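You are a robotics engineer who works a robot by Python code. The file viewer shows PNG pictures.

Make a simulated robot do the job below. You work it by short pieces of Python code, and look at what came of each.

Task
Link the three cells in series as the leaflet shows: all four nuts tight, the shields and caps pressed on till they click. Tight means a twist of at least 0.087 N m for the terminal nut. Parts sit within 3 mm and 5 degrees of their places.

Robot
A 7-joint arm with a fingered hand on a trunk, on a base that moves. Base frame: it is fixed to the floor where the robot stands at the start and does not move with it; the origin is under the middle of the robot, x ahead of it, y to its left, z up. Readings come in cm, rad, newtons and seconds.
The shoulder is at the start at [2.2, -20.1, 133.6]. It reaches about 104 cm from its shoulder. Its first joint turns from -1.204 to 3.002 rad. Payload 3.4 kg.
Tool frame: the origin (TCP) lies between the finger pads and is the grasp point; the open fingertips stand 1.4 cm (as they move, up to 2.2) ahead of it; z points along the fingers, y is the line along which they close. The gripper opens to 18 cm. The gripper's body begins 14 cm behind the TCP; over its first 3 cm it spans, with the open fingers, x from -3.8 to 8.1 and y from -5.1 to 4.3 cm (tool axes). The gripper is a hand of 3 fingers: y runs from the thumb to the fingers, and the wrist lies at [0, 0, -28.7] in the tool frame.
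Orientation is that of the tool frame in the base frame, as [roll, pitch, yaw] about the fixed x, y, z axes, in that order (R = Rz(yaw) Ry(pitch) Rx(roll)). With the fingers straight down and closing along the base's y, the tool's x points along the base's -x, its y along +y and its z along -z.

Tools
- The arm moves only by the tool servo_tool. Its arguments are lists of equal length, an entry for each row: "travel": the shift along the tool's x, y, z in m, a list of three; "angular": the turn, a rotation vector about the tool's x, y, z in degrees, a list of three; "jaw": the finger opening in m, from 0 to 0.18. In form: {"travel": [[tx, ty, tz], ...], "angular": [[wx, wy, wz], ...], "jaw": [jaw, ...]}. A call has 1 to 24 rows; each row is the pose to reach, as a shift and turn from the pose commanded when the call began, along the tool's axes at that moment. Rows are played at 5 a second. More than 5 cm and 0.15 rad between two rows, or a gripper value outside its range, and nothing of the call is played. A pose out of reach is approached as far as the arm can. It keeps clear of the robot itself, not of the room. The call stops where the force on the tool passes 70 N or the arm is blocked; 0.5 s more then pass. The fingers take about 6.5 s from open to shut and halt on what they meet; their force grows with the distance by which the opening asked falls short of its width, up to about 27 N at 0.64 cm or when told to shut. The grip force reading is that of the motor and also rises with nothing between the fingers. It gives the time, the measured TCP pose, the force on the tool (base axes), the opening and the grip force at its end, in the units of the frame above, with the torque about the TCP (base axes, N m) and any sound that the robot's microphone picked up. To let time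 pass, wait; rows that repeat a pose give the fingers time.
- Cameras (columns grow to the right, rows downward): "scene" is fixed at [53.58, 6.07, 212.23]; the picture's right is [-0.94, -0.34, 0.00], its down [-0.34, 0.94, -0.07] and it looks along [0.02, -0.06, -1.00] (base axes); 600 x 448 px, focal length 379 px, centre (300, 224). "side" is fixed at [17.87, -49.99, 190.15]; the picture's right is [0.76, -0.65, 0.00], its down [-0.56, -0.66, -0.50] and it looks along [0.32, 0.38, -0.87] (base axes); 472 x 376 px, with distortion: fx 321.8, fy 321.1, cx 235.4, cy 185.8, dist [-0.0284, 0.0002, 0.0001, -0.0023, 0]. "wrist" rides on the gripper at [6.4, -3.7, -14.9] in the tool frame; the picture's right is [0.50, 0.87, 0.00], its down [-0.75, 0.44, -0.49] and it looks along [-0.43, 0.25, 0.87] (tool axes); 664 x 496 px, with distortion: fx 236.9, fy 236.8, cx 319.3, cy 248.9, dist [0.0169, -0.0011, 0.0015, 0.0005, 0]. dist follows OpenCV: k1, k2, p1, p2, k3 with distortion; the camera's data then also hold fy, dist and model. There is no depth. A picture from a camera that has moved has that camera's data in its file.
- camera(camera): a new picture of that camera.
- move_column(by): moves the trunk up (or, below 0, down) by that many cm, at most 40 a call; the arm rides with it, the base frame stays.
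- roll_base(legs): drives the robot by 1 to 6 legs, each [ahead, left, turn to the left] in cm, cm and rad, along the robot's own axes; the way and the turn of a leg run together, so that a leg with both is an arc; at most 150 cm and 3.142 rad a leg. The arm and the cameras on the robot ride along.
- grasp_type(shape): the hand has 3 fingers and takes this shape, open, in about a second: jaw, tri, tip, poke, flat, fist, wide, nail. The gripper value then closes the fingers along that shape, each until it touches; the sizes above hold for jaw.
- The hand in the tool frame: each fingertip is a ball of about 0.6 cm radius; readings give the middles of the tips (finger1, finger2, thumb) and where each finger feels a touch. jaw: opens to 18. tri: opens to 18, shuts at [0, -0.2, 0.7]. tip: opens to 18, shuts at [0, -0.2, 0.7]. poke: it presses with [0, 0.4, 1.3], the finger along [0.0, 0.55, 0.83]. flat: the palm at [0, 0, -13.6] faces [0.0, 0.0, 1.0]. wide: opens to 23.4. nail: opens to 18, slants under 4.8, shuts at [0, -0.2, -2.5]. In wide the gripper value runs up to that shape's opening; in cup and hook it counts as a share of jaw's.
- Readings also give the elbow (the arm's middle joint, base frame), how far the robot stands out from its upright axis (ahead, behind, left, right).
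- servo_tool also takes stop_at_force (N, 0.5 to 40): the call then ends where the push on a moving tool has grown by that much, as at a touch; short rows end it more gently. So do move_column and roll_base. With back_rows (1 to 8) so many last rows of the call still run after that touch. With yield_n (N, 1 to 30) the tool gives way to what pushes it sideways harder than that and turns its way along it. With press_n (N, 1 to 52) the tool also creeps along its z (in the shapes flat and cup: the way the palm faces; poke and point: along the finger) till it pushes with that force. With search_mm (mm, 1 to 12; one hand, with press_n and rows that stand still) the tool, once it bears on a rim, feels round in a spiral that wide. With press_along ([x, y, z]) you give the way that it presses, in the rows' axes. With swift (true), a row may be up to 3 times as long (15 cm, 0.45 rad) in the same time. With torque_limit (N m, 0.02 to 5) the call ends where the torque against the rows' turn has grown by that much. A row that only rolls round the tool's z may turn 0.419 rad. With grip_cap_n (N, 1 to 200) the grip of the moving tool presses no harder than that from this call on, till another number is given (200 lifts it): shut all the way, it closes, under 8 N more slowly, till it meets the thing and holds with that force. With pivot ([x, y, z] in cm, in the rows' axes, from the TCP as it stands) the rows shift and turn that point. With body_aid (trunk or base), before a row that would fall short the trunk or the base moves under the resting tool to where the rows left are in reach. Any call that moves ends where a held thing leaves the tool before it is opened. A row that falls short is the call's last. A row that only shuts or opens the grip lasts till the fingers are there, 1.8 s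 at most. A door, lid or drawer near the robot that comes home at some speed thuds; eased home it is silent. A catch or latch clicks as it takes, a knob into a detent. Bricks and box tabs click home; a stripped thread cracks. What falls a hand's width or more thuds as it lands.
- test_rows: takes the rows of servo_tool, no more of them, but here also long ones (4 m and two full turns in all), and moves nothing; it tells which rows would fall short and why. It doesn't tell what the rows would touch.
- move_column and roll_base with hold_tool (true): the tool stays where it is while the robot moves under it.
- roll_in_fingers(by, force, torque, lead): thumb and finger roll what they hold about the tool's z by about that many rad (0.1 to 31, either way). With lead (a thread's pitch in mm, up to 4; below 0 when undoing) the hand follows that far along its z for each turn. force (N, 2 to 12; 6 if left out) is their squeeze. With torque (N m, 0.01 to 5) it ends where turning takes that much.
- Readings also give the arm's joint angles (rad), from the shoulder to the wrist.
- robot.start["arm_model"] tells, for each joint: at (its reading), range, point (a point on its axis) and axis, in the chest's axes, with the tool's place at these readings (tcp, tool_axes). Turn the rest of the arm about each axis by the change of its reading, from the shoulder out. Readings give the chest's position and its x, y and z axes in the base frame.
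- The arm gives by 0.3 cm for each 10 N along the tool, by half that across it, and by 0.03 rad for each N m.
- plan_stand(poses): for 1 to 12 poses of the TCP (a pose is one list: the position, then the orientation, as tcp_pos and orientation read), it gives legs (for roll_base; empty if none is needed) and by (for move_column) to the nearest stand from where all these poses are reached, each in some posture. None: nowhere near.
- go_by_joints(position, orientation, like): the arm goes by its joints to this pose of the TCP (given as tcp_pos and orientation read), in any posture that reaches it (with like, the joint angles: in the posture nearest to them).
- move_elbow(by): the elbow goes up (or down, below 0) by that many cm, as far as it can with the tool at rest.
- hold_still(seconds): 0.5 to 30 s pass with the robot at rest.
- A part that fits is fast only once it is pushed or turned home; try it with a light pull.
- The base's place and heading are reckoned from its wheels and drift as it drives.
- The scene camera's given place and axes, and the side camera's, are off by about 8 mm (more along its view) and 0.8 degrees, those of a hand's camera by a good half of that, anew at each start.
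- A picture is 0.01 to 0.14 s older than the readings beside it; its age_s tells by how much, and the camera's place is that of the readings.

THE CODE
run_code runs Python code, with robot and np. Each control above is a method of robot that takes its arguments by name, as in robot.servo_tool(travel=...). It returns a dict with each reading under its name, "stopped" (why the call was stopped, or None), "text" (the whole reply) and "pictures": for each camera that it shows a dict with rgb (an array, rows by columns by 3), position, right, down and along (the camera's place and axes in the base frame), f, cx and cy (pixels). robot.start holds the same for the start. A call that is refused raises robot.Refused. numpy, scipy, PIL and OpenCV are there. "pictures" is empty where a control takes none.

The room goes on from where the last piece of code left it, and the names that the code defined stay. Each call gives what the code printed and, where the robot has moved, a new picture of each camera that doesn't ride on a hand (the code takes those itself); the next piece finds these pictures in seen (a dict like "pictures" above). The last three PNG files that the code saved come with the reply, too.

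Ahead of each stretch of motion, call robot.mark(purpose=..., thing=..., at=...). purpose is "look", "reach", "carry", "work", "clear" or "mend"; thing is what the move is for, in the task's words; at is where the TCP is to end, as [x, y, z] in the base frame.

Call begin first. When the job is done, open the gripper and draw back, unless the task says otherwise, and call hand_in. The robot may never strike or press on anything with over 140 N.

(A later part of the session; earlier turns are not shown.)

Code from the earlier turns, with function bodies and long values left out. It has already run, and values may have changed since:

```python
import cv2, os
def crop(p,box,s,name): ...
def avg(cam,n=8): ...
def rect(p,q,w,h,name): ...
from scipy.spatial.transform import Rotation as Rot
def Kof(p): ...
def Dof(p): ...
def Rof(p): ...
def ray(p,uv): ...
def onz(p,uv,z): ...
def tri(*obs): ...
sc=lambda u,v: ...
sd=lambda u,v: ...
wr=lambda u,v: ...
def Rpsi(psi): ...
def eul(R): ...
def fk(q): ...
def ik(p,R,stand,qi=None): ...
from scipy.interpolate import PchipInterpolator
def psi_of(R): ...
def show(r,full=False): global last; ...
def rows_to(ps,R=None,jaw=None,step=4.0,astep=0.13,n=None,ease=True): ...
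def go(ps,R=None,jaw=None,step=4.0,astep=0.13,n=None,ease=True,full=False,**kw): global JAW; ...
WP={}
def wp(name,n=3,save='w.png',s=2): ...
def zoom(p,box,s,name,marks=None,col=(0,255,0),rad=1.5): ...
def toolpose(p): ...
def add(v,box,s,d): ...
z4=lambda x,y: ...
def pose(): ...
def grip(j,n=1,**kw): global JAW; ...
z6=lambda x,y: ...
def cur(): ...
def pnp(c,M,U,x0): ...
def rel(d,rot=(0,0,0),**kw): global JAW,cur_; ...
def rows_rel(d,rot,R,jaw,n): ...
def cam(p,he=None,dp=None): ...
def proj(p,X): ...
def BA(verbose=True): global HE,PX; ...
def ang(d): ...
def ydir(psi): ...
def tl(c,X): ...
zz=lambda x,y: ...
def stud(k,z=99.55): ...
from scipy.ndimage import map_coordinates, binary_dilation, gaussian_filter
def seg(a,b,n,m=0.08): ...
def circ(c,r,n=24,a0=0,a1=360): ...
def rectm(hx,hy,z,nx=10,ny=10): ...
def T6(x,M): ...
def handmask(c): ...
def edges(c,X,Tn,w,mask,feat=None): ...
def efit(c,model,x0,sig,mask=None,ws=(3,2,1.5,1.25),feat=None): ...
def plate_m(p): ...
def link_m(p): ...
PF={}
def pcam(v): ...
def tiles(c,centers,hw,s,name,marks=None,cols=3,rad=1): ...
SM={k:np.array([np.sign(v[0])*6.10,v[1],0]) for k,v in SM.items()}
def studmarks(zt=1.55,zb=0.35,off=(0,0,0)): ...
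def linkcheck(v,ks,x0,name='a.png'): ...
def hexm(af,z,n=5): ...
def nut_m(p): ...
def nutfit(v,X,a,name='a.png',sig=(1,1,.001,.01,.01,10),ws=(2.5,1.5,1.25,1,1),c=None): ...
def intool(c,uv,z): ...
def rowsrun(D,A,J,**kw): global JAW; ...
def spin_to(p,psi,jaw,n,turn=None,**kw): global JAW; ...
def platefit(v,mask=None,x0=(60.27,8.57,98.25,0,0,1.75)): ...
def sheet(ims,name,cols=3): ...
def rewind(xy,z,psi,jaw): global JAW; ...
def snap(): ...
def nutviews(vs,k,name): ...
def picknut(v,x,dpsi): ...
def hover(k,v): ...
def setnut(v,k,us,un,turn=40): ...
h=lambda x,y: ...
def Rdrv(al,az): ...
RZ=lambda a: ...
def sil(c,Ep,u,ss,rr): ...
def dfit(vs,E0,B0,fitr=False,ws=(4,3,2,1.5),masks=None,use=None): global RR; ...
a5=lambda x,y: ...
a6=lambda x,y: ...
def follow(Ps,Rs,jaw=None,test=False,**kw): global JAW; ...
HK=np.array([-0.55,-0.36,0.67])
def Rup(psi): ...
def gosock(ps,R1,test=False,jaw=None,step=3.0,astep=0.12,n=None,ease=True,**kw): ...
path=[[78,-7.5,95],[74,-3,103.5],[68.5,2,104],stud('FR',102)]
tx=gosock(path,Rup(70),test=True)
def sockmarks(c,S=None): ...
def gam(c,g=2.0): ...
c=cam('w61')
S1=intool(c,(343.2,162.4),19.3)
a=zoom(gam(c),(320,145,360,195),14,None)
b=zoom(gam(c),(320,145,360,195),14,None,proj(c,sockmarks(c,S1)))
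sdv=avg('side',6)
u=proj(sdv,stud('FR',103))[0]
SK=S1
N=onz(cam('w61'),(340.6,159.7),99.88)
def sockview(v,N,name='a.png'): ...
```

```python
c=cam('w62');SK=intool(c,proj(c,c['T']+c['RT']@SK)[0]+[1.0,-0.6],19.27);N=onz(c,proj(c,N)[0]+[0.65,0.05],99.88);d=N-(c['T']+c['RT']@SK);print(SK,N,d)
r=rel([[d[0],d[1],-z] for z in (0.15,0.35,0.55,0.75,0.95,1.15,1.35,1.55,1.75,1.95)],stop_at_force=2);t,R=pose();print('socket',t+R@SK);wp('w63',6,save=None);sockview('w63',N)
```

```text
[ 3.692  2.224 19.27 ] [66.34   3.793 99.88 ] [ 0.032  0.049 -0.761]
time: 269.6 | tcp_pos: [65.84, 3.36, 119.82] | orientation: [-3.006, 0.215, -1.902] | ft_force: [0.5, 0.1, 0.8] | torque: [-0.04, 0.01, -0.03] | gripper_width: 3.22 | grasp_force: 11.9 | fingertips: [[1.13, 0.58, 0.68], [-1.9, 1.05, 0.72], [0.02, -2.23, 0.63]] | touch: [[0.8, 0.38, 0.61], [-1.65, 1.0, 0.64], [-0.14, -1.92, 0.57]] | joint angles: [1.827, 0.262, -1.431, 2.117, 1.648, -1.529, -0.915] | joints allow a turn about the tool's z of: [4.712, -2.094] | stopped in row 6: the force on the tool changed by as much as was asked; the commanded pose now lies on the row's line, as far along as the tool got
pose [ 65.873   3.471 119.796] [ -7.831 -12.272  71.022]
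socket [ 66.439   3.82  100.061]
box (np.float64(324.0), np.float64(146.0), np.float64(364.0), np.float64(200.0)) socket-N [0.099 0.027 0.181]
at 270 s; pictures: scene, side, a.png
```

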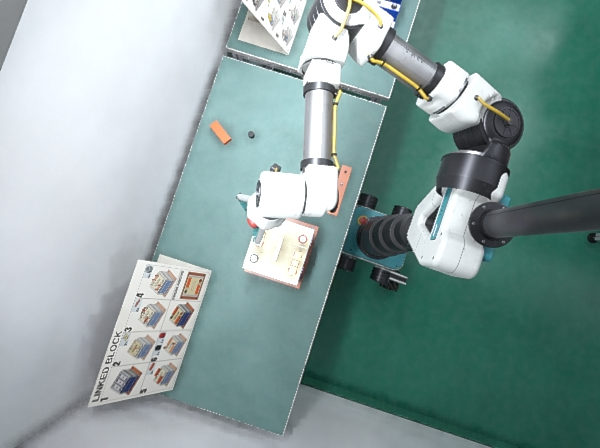

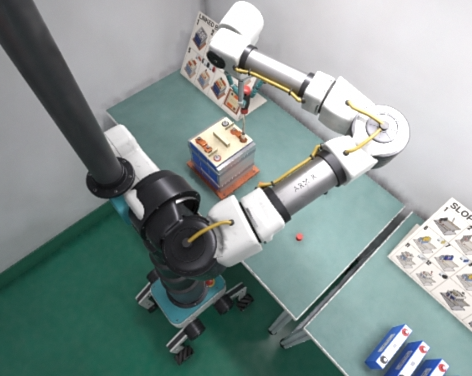

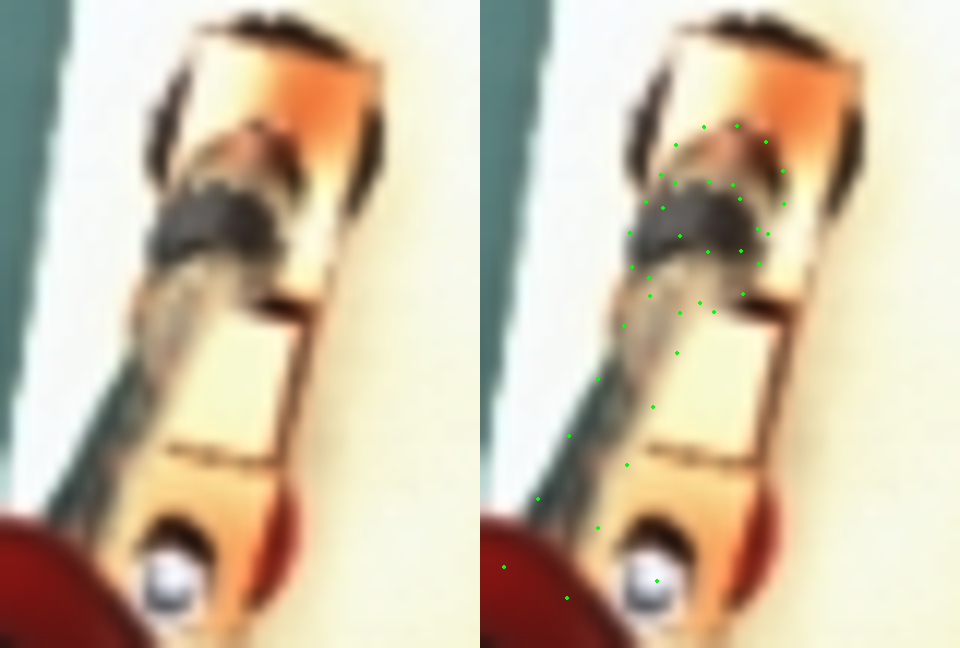

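```python
def orbit(deg,n,dz=0,**kw):
    t,R=cur();S=t+R@SK;Rs=[RZ(-deg*(i+1)/n)@R for i in range(n)];Ps=[S-Q@SK+[0,0,dz*(i+1)/n] for i,Q in enumerate(Rs)]
    if 'press_n' in kw: kw['press_along']=(R.T@[0,0,-1.]).tolist()
    r=follow(Ps,Rs,**kw);t,R=pose();print('socket',t+R@SK);return r
robot.mark(purpose='work',thing='terminal nut',at=stud('FR',118.8).tolist())
N=np.array([66.43,3.81,99.95])
r=orbit(63,9,press_n=2.5);wp('w64',6,save=None);sockview('w64',N)
```

```text
time: 272.0 | tcp_pos: [65.97, 4.21, 119.62] | orientation: [-3.006, 0.21, -3.006] | ft_force: [0.0, 0.7, 2.2] | torque: [-0.06, -0.01, -0.03] | gripper_width: 3.22 | grasp_force: 12.3 | fingertips: [[1.13, 0.58, 0.68], [-1.9, 1.05, 0.72], [0.02, -2.23, 0.63]] | touch: [[0.82, 0.34, 0.72], [-1.59, 0.93, 0.63], [-0.07, -1.94, 0.6]] | joint angles: [1.932, 0.059, -1.515, 1.946, 1.744, -1.684, 0.19] | joints allow a turn about the tool's z of: [3.491, -3.142]
pose [ 65.925   4.243 119.675] [ -7.723 -12.13    7.785]
socket [66.438  3.924 99.938]
box (np.float64(324.0), np.float64(146.0), np.float64(364.0), np.float64(200.0)) socket-N [ 0.008  0.114 -0.012]
at 272 s; pictures: scene, side, a.png
```

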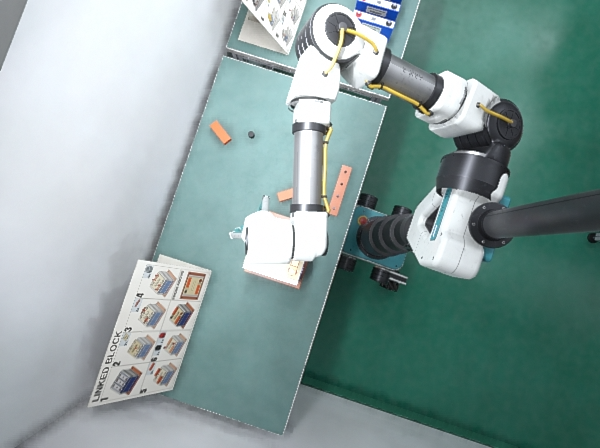

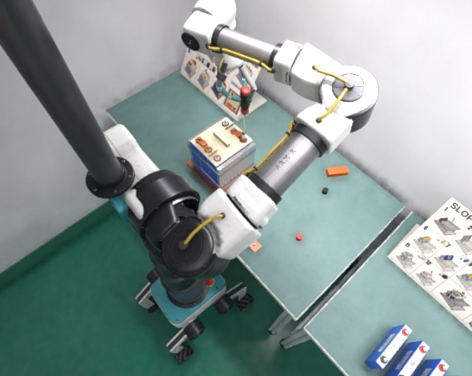

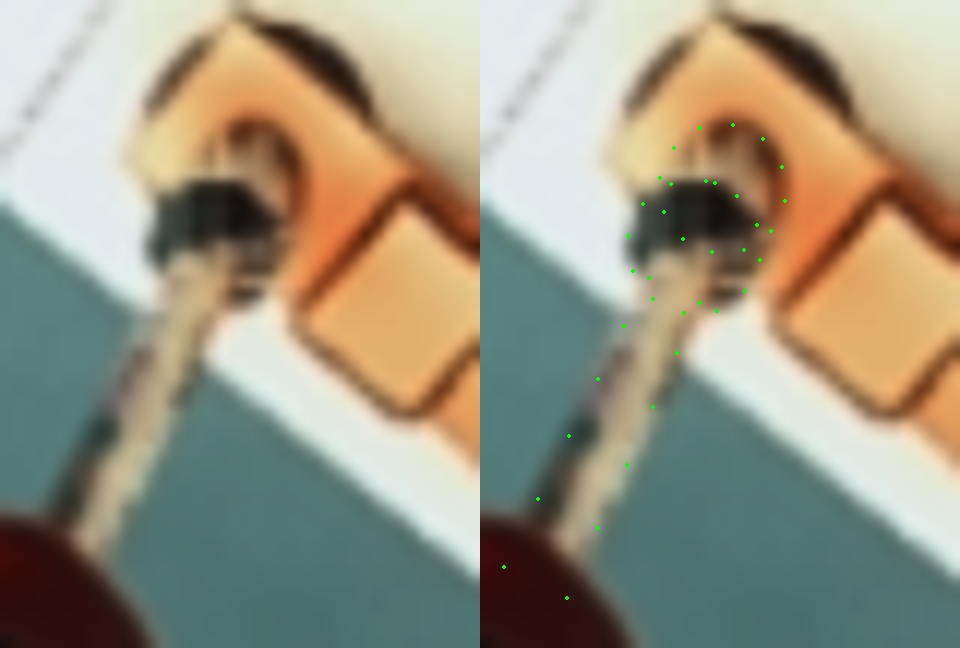

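```python
c=cam('w64');zoom(gam(c,1.5),(310,50,500,225),6,'a.png',proj(c,np.vstack([sockmarks(c)]+[N+RZ(1.9)@(SM[k]-SM['FR']) for k in SM])),rad=1)
a=zoom(gam(WP['w14'],0.7),(235,65,275,105),12,None);b=zoom(gam(WP['w43'],0.7),(368,0,408,40),12,None);sheet([a,b],'b.png')
```

```text
at 272 s; pictures: a.png, b.png
```

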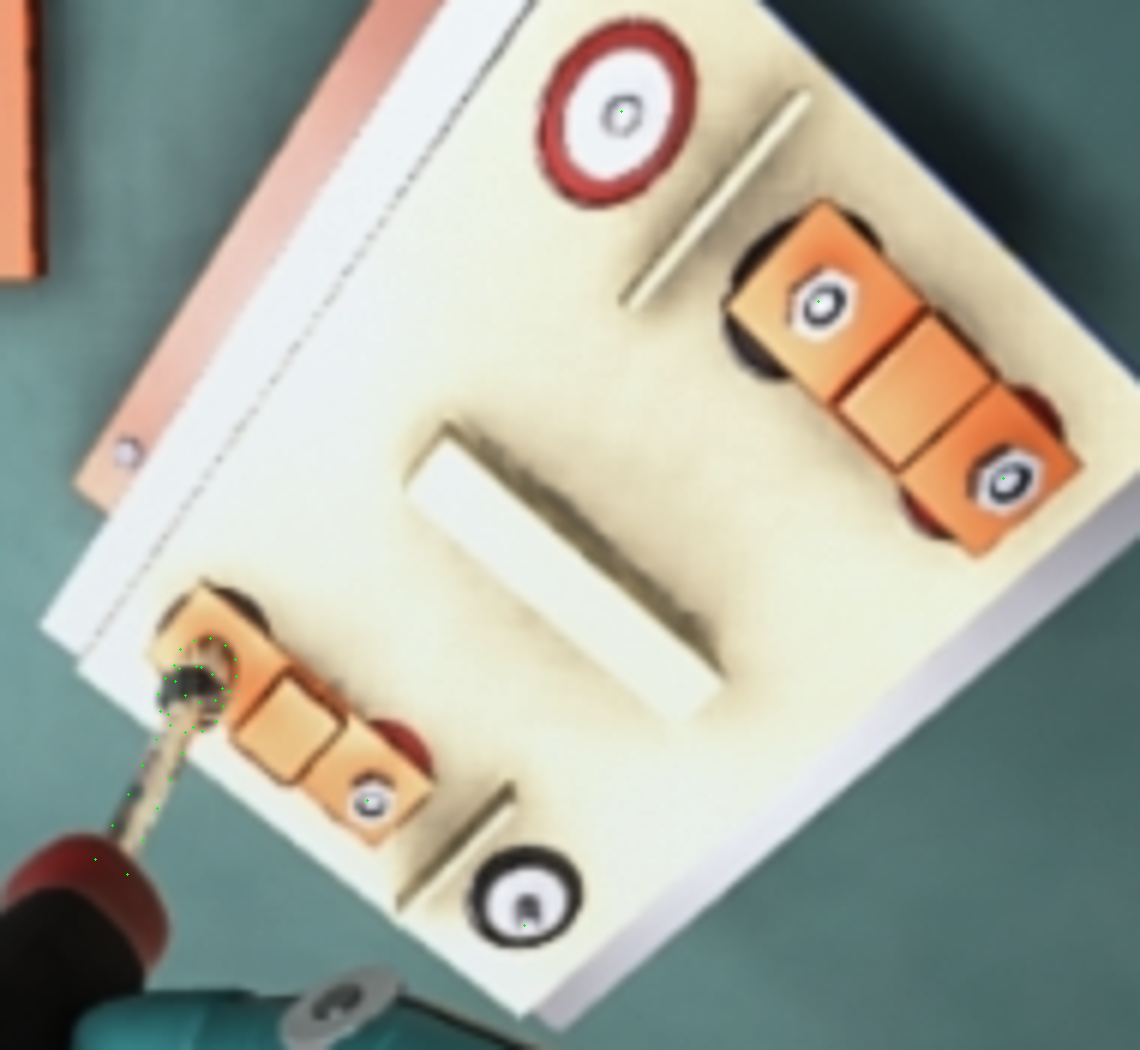

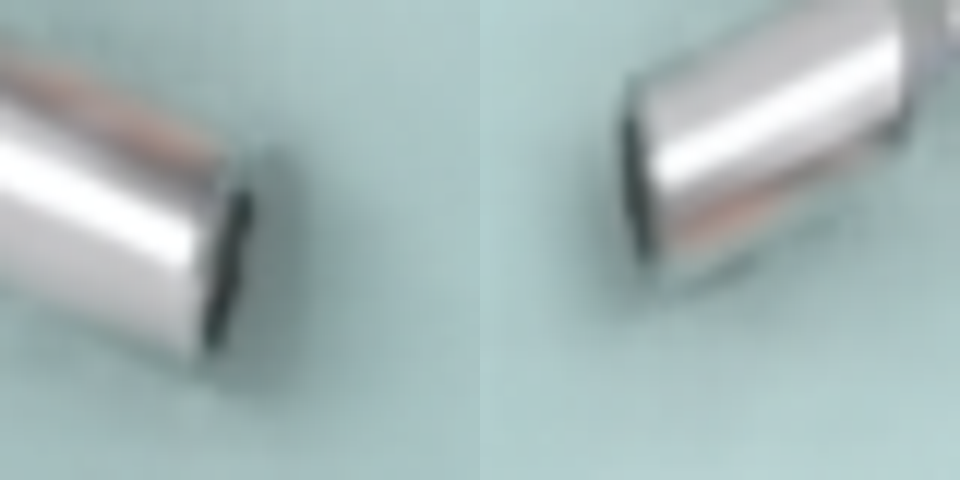

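```python
def peck(deg,dxy=(0,0),lift=0.35,f=2.5):
    t,R=cur();S=t+R@SK+[*dxy,0];n=max(1,int(np.ceil(abs(deg)/8)))
    A=[0]+[deg*(i+1)/n for i in range(n)];Z=[lift]*(n+1)
    for z in (0.15,-0.05,-0.25,-0.45,-0.65,-0.85,-1.05,-1.2): A.append(deg);Z.append(z)
    Rs=[RZ(-a)@R for a in A];r=follow([S-Q@SK+[0,0,z] for Q,z in zip(Rs,Z)],Rs,stop_at_force=f);t,R=pose();s=t+R@SK;print('socket',s);return s
for k,a in enumerate((-18,-30)):
    s=peck(a,(-0.03,-0.05) if k==0 else (0,0))
    if s[2]<99.65: break
wp('w65',6,save=None);sockview('w65',N)
```

```text
time: 274.1 | tcp_pos: [65.83, 4.13, 119.84] | orientation: [-3.01, 0.209, -2.689] | ft_force: [-0.3, -0.7, -0.3] | torque: [0.01, -0.03, 0.0] | gripper_width: 3.23 | grasp_force: 12.1 | fingertips: [[1.25, 0.62, 0.67], [-1.91, 0.99, 0.55], [0.02, -2.23, 0.63]] | touch: [[0.69, 0.37, 0.72], [-1.56, 0.81, 0.6], [-0.18, -2.01, 0.65]] | joint angles: [1.897, 0.117, -1.482, 2.021, 1.688, -1.655, -0.101] | joints allow a turn about the tool's z of: [3.142, -2.793] | stopped in row 8: the force on the tool changed by as much as was asked; the commanded pose now lies on the row's line, as far along as the tool got
pose [ 65.846   4.046 119.777] [ -7.581 -12.018  25.996]
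socket [ 66.377   3.93  100.038]
time: 276.5 | tcp_pos: [65.82, 3.67, 119.78] | orientation: [-3.008, 0.209, -2.166] | ft_force: [-0.4, -0.2, 0.6] | torque: [0.02, 0.01, -0.03] | gripper_width: 3.23 | grasp_force: 12.2 | fingertips: [[1.25, 0.62, 0.67], [-1.91, 0.99, 0.55], [0.02, -2.23, 0.63]] | touch: [[0.72, 0.41, 0.7], [-1.55, 0.77, 0.55], [-0.12, -1.97, 0.66]] | joint angles: [1.829, 0.209, -1.429, 2.098, 1.634, -1.599, -0.627] | joints allow a turn about the tool's z of: [3.665, -2.269] | stopped in row 9: the force on the tool changed by as much as was asked; the commanded pose now lies on the row's line, as far along as the tool got
pose [ 65.803   3.709 119.751] [ -7.709 -11.968  55.939]
socket [ 66.348   3.835 100.013]
box (np.float64(324.0), np.float64(146.0), np.float64(364.0), np.float64(200.0)) socket-N [-0.082  0.025  0.063]
at 276 s; pictures: scene, side, a.png
```

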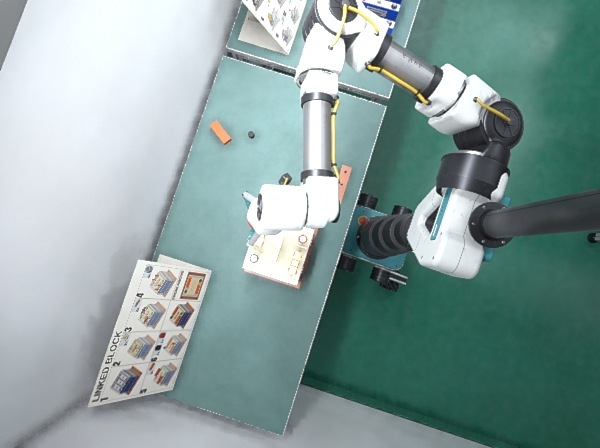

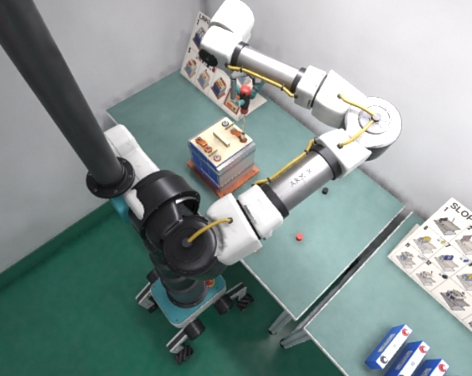

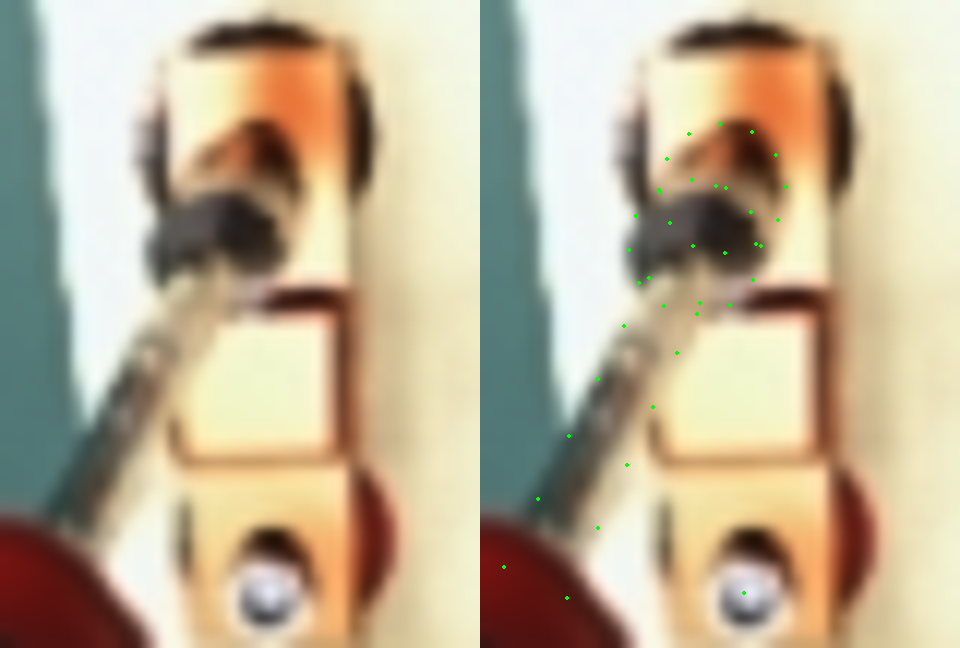

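```python
for k,a in enumerate((10,10,19)):
    s=peck(a,f=4)
    if s[2]<99.7: break
wp('w66',6,save=None);sockview('w66',N)
```

```text
time: 278.6 | tcp_pos: [65.83, 3.71, 119.76] | orientation: [-2.999, 0.21, -2.335] | ft_force: [-0.6, 0.0, 0.3] | torque: [0.04, -0.01, 0.01] | gripper_width: 3.22 | grasp_force: 12.3 | fingertips: [[1.17, 0.59, 0.51], [-1.91, 0.99, 0.55], [0.02, -2.23, 0.63]] | touch: [[0.87, 0.41, 0.69], [-1.69, 0.85, 0.56], [-0.14, -2.07, 0.67]] | joint angles: [1.848, 0.178, -1.447, 2.082, 1.635, -1.627, -0.445] | joints allow a turn about the tool's z of: [3.491, -2.443] | stopped in row 8: the force on the tool changed by as much as was asked; the commanded pose now lies on the row's line, as far along as the tool got
pose [ 65.812   3.761 119.713] [ -8.192 -12.072  46.222]
socket [66.513  3.706 99.979]
time: 280.6 | tcp_pos: [65.82, 3.86, 119.74] | orientation: [-3.003, 0.207, -2.512] | ft_force: [-0.3, 0.2, 0.5] | torque: [-0.02, -0.02, 0.03] | gripper_width: 3.19 | grasp_force: 12.4 | fingertips: [[1.16, 0.6, 0.61], [-1.91, 0.99, 0.55], [0.02, -2.23, 0.63]] | touch: [[0.79, 0.42, 0.64], [-1.65, 0.79, 0.58], [-0.11, -2.01, 0.57]] | joint angles: [1.864, 0.143, -1.457, 2.051, 1.656, -1.653, -0.271] | joints allow a turn about the tool's z of: [3.316, -2.618] | stopped in row 8: the force on the tool changed by as much as was asked; the commanded pose now lies on the row's line, as far along as the tool got
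pose [ 65.867   3.898 119.811] [ -7.919 -11.858  36.06 ]
socket [ 66.434   3.751 100.073]
time: 282.8 | tcp_pos: [65.91, 4.15, 119.79] | orientation: [-3.01, 0.208, -2.839] | ft_force: [0.2, 0.3, 0.2] | torque: [0.01, 0.01, 0.04] | gripper_width: 3.16 | grasp_force: 11.6 | fingertips: [[1.16, 0.6, 0.61], [-1.91, 0.99, 0.55], [-0.07, -2.27, 0.74]] | touch: [[0.85, 0.49, 0.75], [-1.57, 0.8, 0.64], [-0.1, -1.98, 0.55]] | joint angles: [1.89, 0.087, -1.477, 1.983, 1.703, -1.698, 0.038] | joints allow a turn about the tool's z of: [2.967, -2.967] | stopped in row 9: the force on the tool changed by as much as was asked; the commanded pose now lies on the row's line, as far along as the tool got
pose [ 65.88    4.121 119.826] [ -7.683 -11.882  17.399]
socket [ 66.354   3.879 100.087]
box (np.float64(324.0), np.float64(146.0), np.float64(364.0), np.float64(200.0)) socket-N [-0.076  0.069  0.137]
at 283 s; pictures: scene, side, a.png
```

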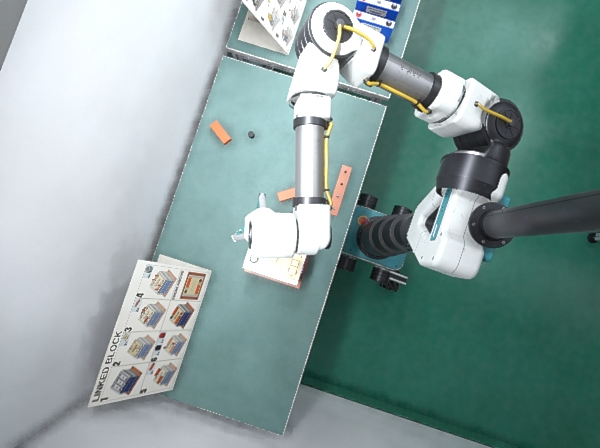

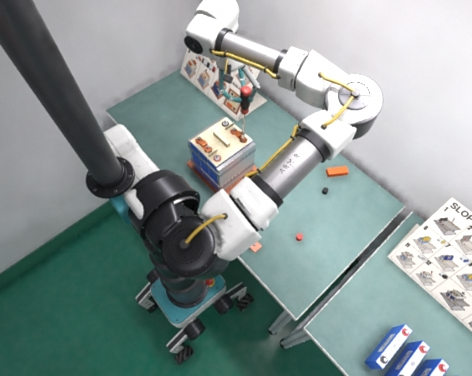

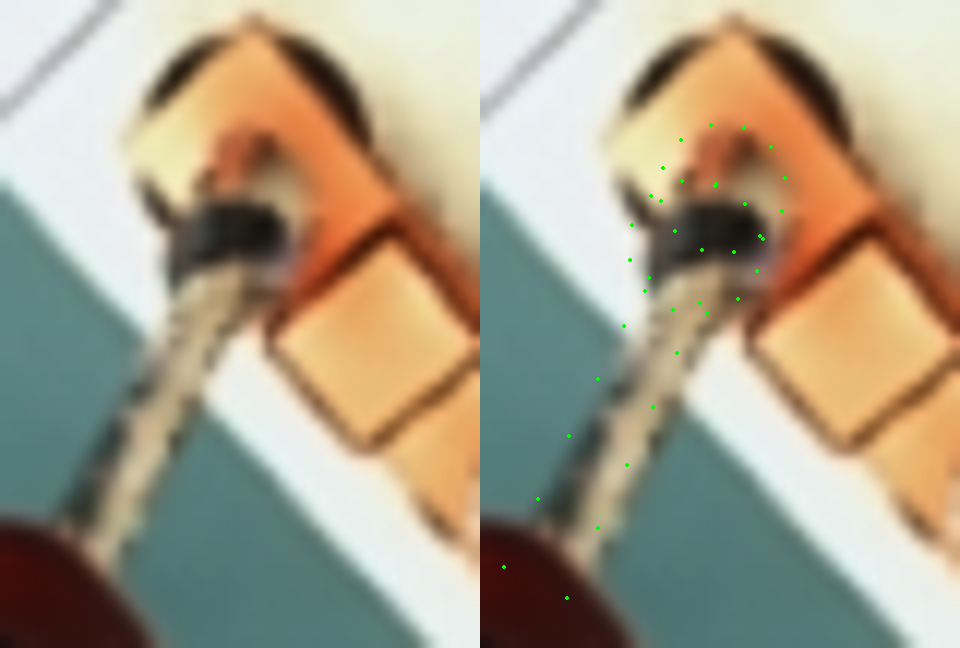

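```python
robot.mark(purpose='mend',thing='nut driver',at=stud('FR',120).tolist())
t,R=cur();Hc=t+R@HK;R1=Rpsi(17);rv=Rot.from_matrix(R.T@R1).as_rotvec()*1.05;n=8
Rs=[R@Rot.from_rotvec(rv*min(1,i/(n-1))).as_matrix() for i in range(n)];Ps=[Hc-Q@HK+[0,0,-0.08] for Q in Rs]
follow(Ps,Rs,press_n=3,press_along=(R.T@[0,0,-1.]).tolist(),grip_cap_n=8);pose();wp('w67',6,save=None)
c=cam('w67');zoom(gam(c,1.5),(265,130,395,290),7,'a.png',proj(c,np.vstack([N+RZ(1.9)@(SM[k]-SM['FR']) for k in SM])),rad=1)
```

```text
time: 284.9 | tcp_pos: [66.02, 3.94, 119.96] | orientation: [3.139, -0.007, -2.853] | ft_force: [0.4, 0.3, 4.3] | torque: [-0.09, -0.08, -0.03] | gripper_width: 3.18 | grasp_force: 8.4 | fingertips: [[1.18, 0.6, 0.63], [-1.91, 0.99, 0.55], [-0.05, -2.42, 0.64]] | touch: [[0.87, 0.36, 0.69], [-1.56, 0.79, 0.58], [-0.12, -1.99, 0.63]] | joint angles: [1.813, 0.127, -1.398, 1.829, 1.857, -1.702, -0.117] | joints allow a turn about the tool's z of: [3.665, -2.793]
pose [ 66.072   3.966 119.971] [ 0.104  0.412 16.576]
at 285 s; pictures: scene, side, a.png
```

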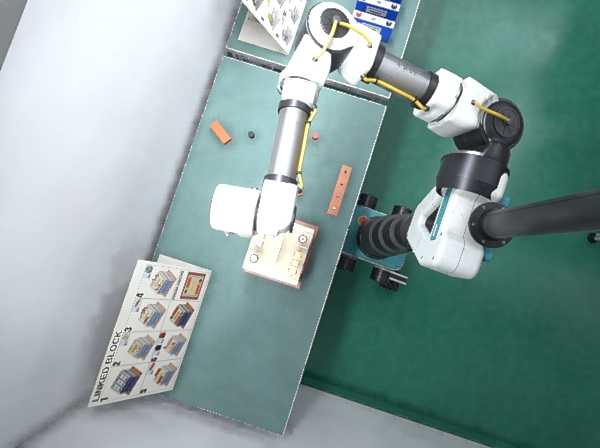

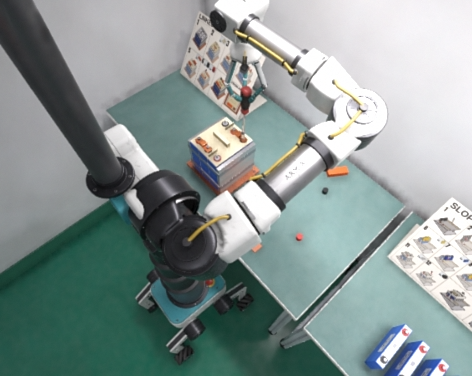

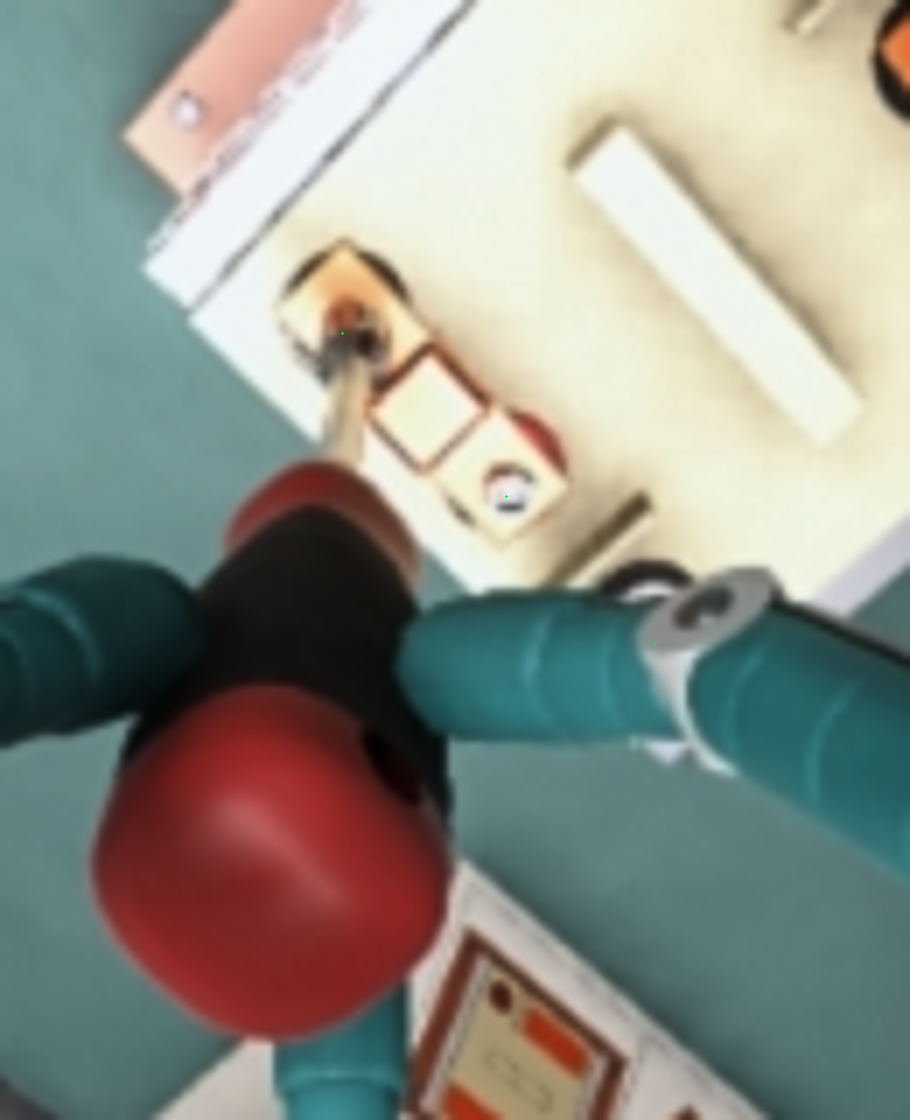

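```python
rel([[0,0,0.25],[0,0,0.5]],grip_cap_n=12);pose();wp('w68',6,save=None)
SK=np.array([-0.4,0.0,19.95]);c=cam('w68')
def sockview(v,N,name='a.png',k='FR'):
    c=cam(v);u=np.round(proj(c,c['T']+c['RT']@SK)[0]);box=(u[0]-34,u[1]-34,u[0]+34,u[1]+34)
    sheet([zoom(gam(c),box,10,None),zoom(gam(c),box,10,None,proj(c,np.vstack([sockmarks(c)]+[N+RZ(1.9)@(SM[j]-SM[k]) for j in SM])))],name);print('socket-N',c['T']+c['RT']@SK-N,'shoulder at',((proj(c,c['T']+c['RT']@(SK+2.1*(HK-SK)/np.linalg.norm(HK-SK)))[0]-box[:2])*10).round(),'nuts at',{j:((proj(c,N+RZ(1.9)@(SM[j]-SM[k]))[0]-box[:2])*10).round().tolist() for j in SM if j[0]==k[0]})
sockview('w68',N)
```

```text
time: 285.9 | tcp_pos: [66.04, 3.85, 120.53] | orientation: [3.137, -0.013, -2.85] | ft_force: [-0.4, -0.2, -0.9] | torque: [-0.02, -0.03, 0.01] | gripper_width: 3.25 | grasp_force: 11.8 | fingertips: [[1.04, 0.44, 0.56], [-1.91, 0.99, 0.55], [-0.05, -2.42, 0.64]] | touch: [[0.86, 0.3, 0.64], [-1.58, 0.82, 0.56], [-0.08, -2.05, 0.63]] | joint angles: [1.815, 0.129, -1.391, 1.826, 1.866, -1.707, -0.12] | joints allow a turn about the tool's z of: [3.665, -2.793]
pose [ 66.002   3.802 120.397] [ 0.258  0.724 16.691]
socket-N [-0.313  0.121  0.494] shoulder at [332. 371.] nuts at {'FL': [757.0, 773.0], 'FM': [547.0, 565.0], 'FR': [316.0, 336.0]}
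at 286 s; pictures: scene, side, a.png
```

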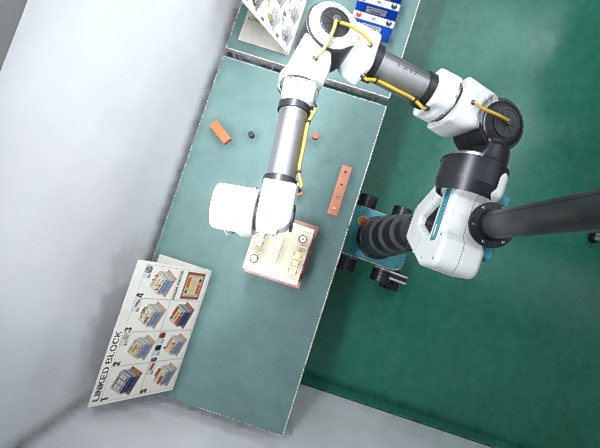

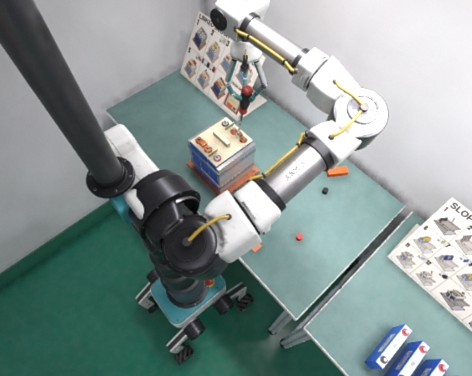

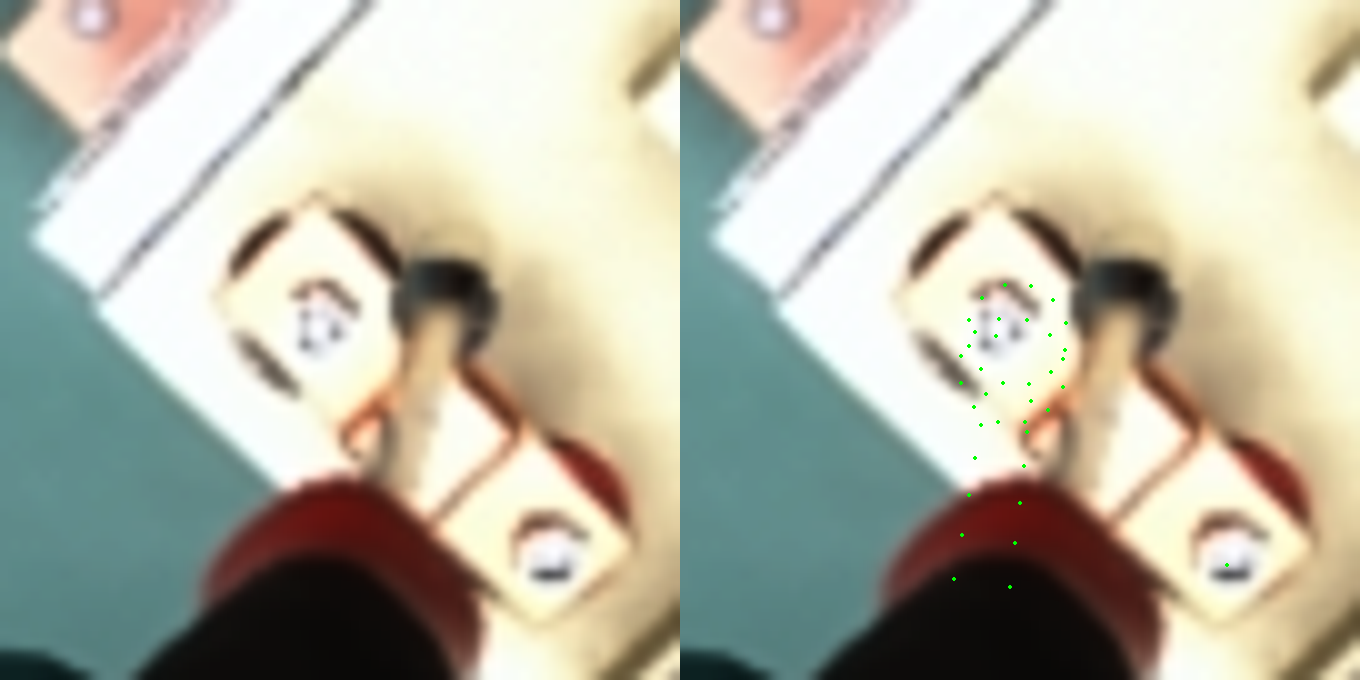

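```python
LD=19.3
def findsock(c,w=14):
    global SK,HK
    tp=c['tips'];A=2*(tp[1:,:2]-tp[0,:2]);b=(tp[1:,:2]**2).sum(1)-(tp[0,:2]**2).sum();HK=np.r_[np.linalg.solve(A,b),0.63]
    u0=proj(c,c['T']+c['RT']@(SK+2.1*(HK-SK)/np.linalg.norm(HK-SK)))[0];g=c['rgb'].astype(float)[...,0]
    th=np.radians(np.linspace(-190,10,21));ring=lambda rs:np.vstack([np.c_[r*np.cos(th),r*np.sin(th)] for r in rs]);I=ring([2.6,3.4,4.2]);O=ring([5.8,6.5])
    def sc(U): 
        f=lambda Q:map_coordinates(g,[U[:,None,1]+Q[None,:,1]-0.5,U[:,None,0]+Q[None,:,0]-0.5],order=1).mean(1);return f(O)-f(I)
    for w_,st in ((w,0.5),(0.6,0.1)):
        a=np.arange(-w_,w_+1e-6,st);U=u0+np.stack(np.meshgrid(a,a),-1).reshape(-1,2);s=sc(U);u0=U[s.argmax()]
    z=17.8
    for i in range(3):
        P=intool(c,u0,z);d=(P-HK)/np.linalg.norm(P-HK);z=HK[2]+d[2]*(LD-2.1)
    SK=HK+d*LD;print('SK',SK,'HK',HK,'score',round(s.max()))
def blockfit(v):
    c=cam(v);m=handmask(c).astype(np.uint8);cv2.circle(m,(312,222),32,1,-1);cv2.circle(m,(305,255),32,1,-1)
    for k in('NM','NL','FM','FR'): cv2.circle(m,tuple(int(a) for a in proj(c,stud(k,98.6))[0]),17,1,-1)
    x,_=efit(c,plate_m,(60.19,8.52,98.32,0,0,1.9),[1,1,.05,.1,.1,.3],mask=m>0,ws=(2.5,1.5,1.25));PF[v]=x;return x
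for v in ('w61','w62','w65','w68'):
    x=blockfit(v);c=cam(v)
    uv={'w61':(335.0,191.3),'w62':(323+184/12,146+568/12),'w65':(324+267/12,146+594/12),'w68':None}[v]
    if uv is None: uv=proj(c,N+RZ(1.9)@[0,5,0])[0]+[0.3,-0.6]
    print(v,'FM offset',RZ(-x[5])@(onz(c,uv,x[2]+1.65)-x[:3])-SM['FM'])
findsock(cam('w68'));sockview('w68',N)
```

```text
fit [60.184  8.554 98.346 -0.001  0.01   1.956] n 35 med 0.1
w61 FM offset [0.005 0.003 1.65 ]
fit [60.14   8.568 98.301  0.007 -0.003  2.087] n 35 med 0.09
w62 FM offset [-0.067  0.001  1.65 ]
fit [60.153  8.596 98.308  0.006 -0.004  2.058] n 48 med 0.06
w65 FM offset [-0.03   0.001  1.65 ]
fit [60.073  8.513 98.334  0.01   0.029  1.905] n 50 med 0.09
w68 FM offset [-0.007  0.041  1.65 ]
SK [ 1.399  0.966 19.759] HK [-0.67  -0.546  0.63 ] score 96
socket-N [-2.311  0.529  0.712] shoulder at [323. 383.] nuts at {'FL': [637.0, 853.0], 'FM': [427.0, 645.0], 'FR': [196.0, 416.0]}
at 286 s; pictures: a.png
```

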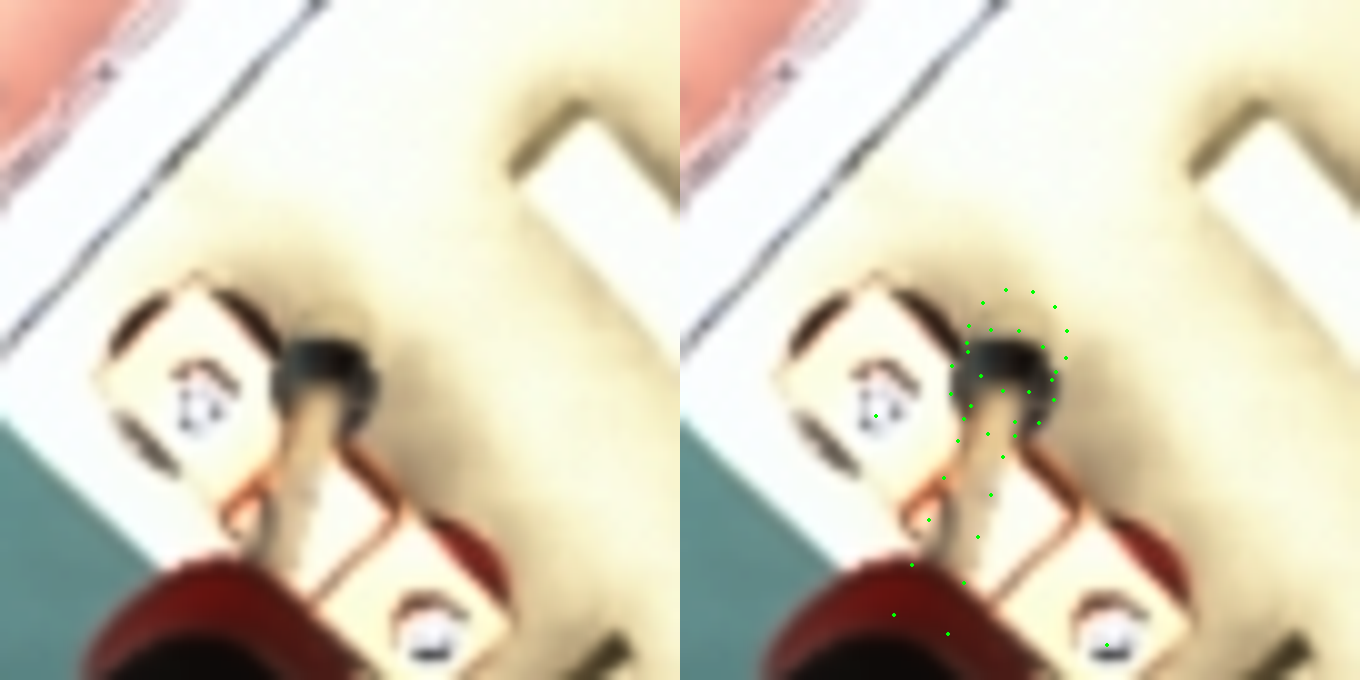

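```python
OFF=np.array([-0.025,0.01,0])
_fs=findsock
def findsock(c,w=14):
    global SK
    _fs(c,w);SK=intool(c,proj(c,c['T']+c['RT']@SK)[0]+[0,0.4],SK[2])
def measure(k,w=6,name='a.png'):
    global N
    wp('t',4,None);c=cam('t');findsock(c,w);x=blockfit('t');N=T6(x,SM[k]+OFF+[0,0,1.6]);sockview('t',N,name,k);return N-(c['T']+c['RT']@SK)
d=measure('FR')
gosock([N+[0,0,0.6]],Rup(17),n=5);d=measure('FR',name='b.png')
if np.linalg.norm(d[:2])<0.5:
    r=rel([[d[0],d[1],-z] for z in (0.02,0.2,0.4,0.6,0.8,1.0,1.2,1.4,1.6,1.8)],stop_at_force=2);d=measure('FR')
```

```text
SK [ 1.399  0.966 19.759] HK [-0.67  -0.546  0.63 ] score 96
fit [60.073  8.512 98.335  0.011  0.029  1.903] n 50 med 0.09
socket-N [-2.155  0.653  0.731] shoulder at [323. 377.] nuts at {'FL': [639.0, 835.0], 'FM': [429.0, 626.0], 'FR': [198.0, 396.0]}
time: 288.1 | tcp_pos: [65.59, 4.32, 120.23] | orientation: [-3.063, 0.106, -2.842] | ft_force: [0.6, -0.4, -1.2] | torque: [-0.01, 0.01, 0.01] | gripper_width: 3.22 | grasp_force: 12.0 | fingertips: [[1.04, 0.44, 0.56], [-1.89, 1.0, 0.68], [-0.05, -2.42, 0.64]] | touch: [[0.76, 0.23, 0.66], [-1.62, 0.78, 0.63], [-0.12, -2.05, 0.56]] | joint angles: [1.859, 0.096, -1.429, 1.915, 1.78, -1.707, -0.028] | joints allow a turn about the tool's z of: [3.665, -2.967]
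SK [ 1.836  1.038 19.701] HK [-0.667 -0.547  0.63 ] score 98
fit [60.223  8.641 98.329  0.015 -0.017  1.983] n 61 med 0.1
socket-N [-0.453  0.104  0.443] shoulder at [322. 385.] nuts at {'FL': [752.0, 819.0], 'FM': [542.0, 595.0], 'FR': [312.0, 350.0]}
time: 289.6 | tcp_pos: [65.81, 4.06, 119.91] | orientation: [-3.064, 0.107, -2.842] | ft_force: [-1.0, 0.6, 1.1] | torque: [0.01, 0.04, 0.01] | gripper_width: 3.15 | grasp_force: 12.0 | fingertips: [[1.04, 0.44, 0.56], [-1.8, 1.03, 0.62], [-0.05, -2.42, 0.64]] | touch: [[0.76, 0.3, 0.75], [-1.64, 0.77, 0.58], [-0.15, -1.97, 0.62]] | joint angles: [1.852, 0.099, -1.435, 1.911, 1.772, -1.707, -0.037] | joints allow a turn about the tool's z of: [3.665, -2.967] | stopped in row 5: the force on the tool changed by as much as was asked; the commanded pose now lies on the row's line, as far along as the tool got
SK [ 1.796  1.08  19.705] HK [-0.648 -0.554  0.63 ] score 84
fit [60.1    8.58  98.321  0.028 -0.023  2.008] n 59 med 0.09
socket-N [-0.037  0.003  0.192] shoulder at [323. 378.] nuts at {'FL': [779.0, 809.0], 'FM': [568.0, 582.0], 'FR': [338.0, 334.0]}
at 290 s; pictures: scene, side, b.png, a.png
```

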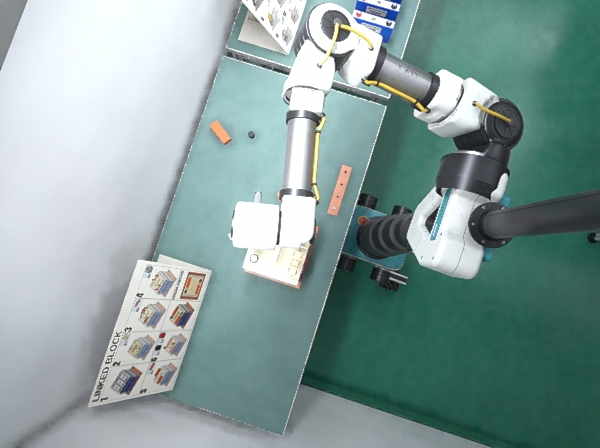

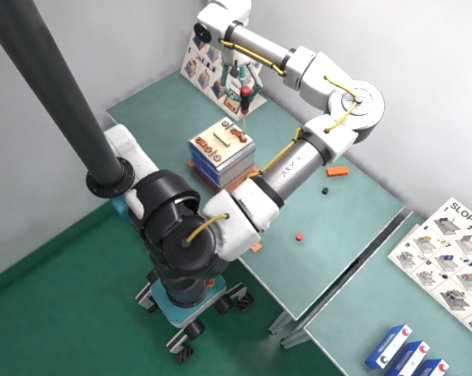

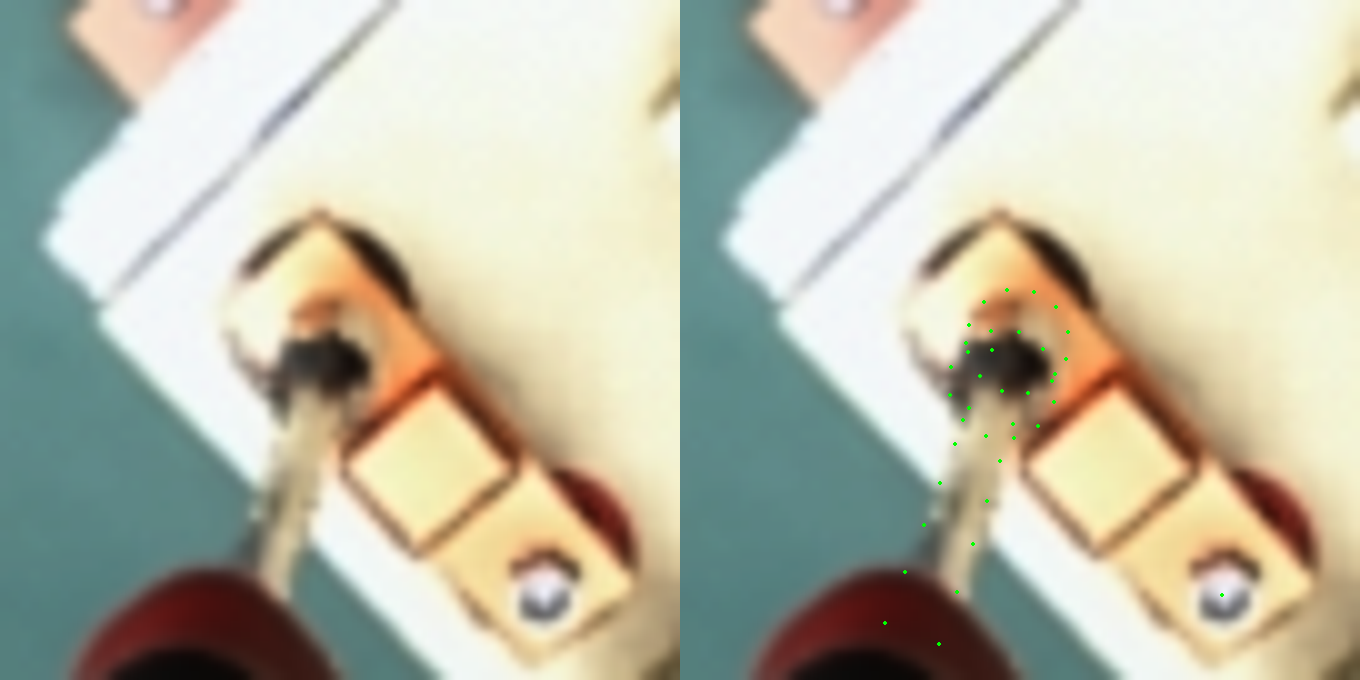

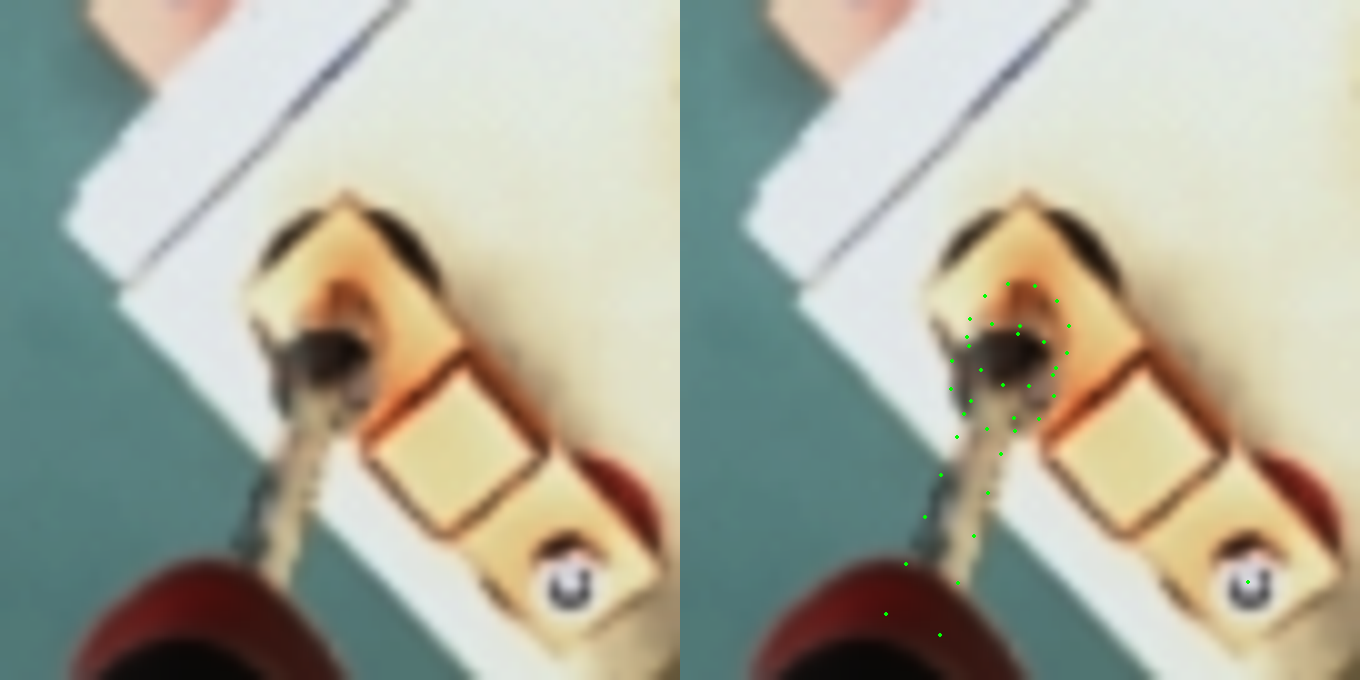

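```python
LD=19.5
t,R=cur();P1=np.array([N[0]+0.03,N[1],119.9]);rv=Rot.from_matrix(R.T@Rpsi(17)).as_rotvec();ss=[0.15,0.5,0.8,1,1]
follow([t+(P1-t)*a for a in ss],[R@Rot.from_rotvec(rv*a).as_matrix() for a in ss],jaw=0.035);pose();wp('w69',4,save=None)
c=cam('w69');zoom(gam(c,1.5),(255,130,385,300),6,'a.png',proj(c,np.vstack([N+RZ(1.9)@(SM[k]-SM['FR']) for k in SM])),rad=1)
```

```text
time: 291.2 | tcp_pos: [66.52, 3.94, 120.12] | orientation: [-3.137, 0.001, -2.846] | ft_force: [-0.2, -0.2, 1.0] | torque: [-0.01, -0.01, 0.01] | gripper_width: 3.52 | grasp_force: 0.1 | fingertips: [[1.26, 0.58, 0.65], [-2.04, 1.19, 0.58], [-0.02, -2.59, 0.74]] | touch: [-, [-1.63, 0.79, 0.58], [-0.18, -1.98, 0.68]] | joint angles: [1.81, 0.126, -1.396, 1.826, 1.843, -1.709, -0.124] | joints allow a turn about the tool's z of: [3.84, -2.793]
pose [ 66.573   3.9   119.985] [-0.272 -0.126 16.931]
at 291 s; pictures: scene, side, a.png
```

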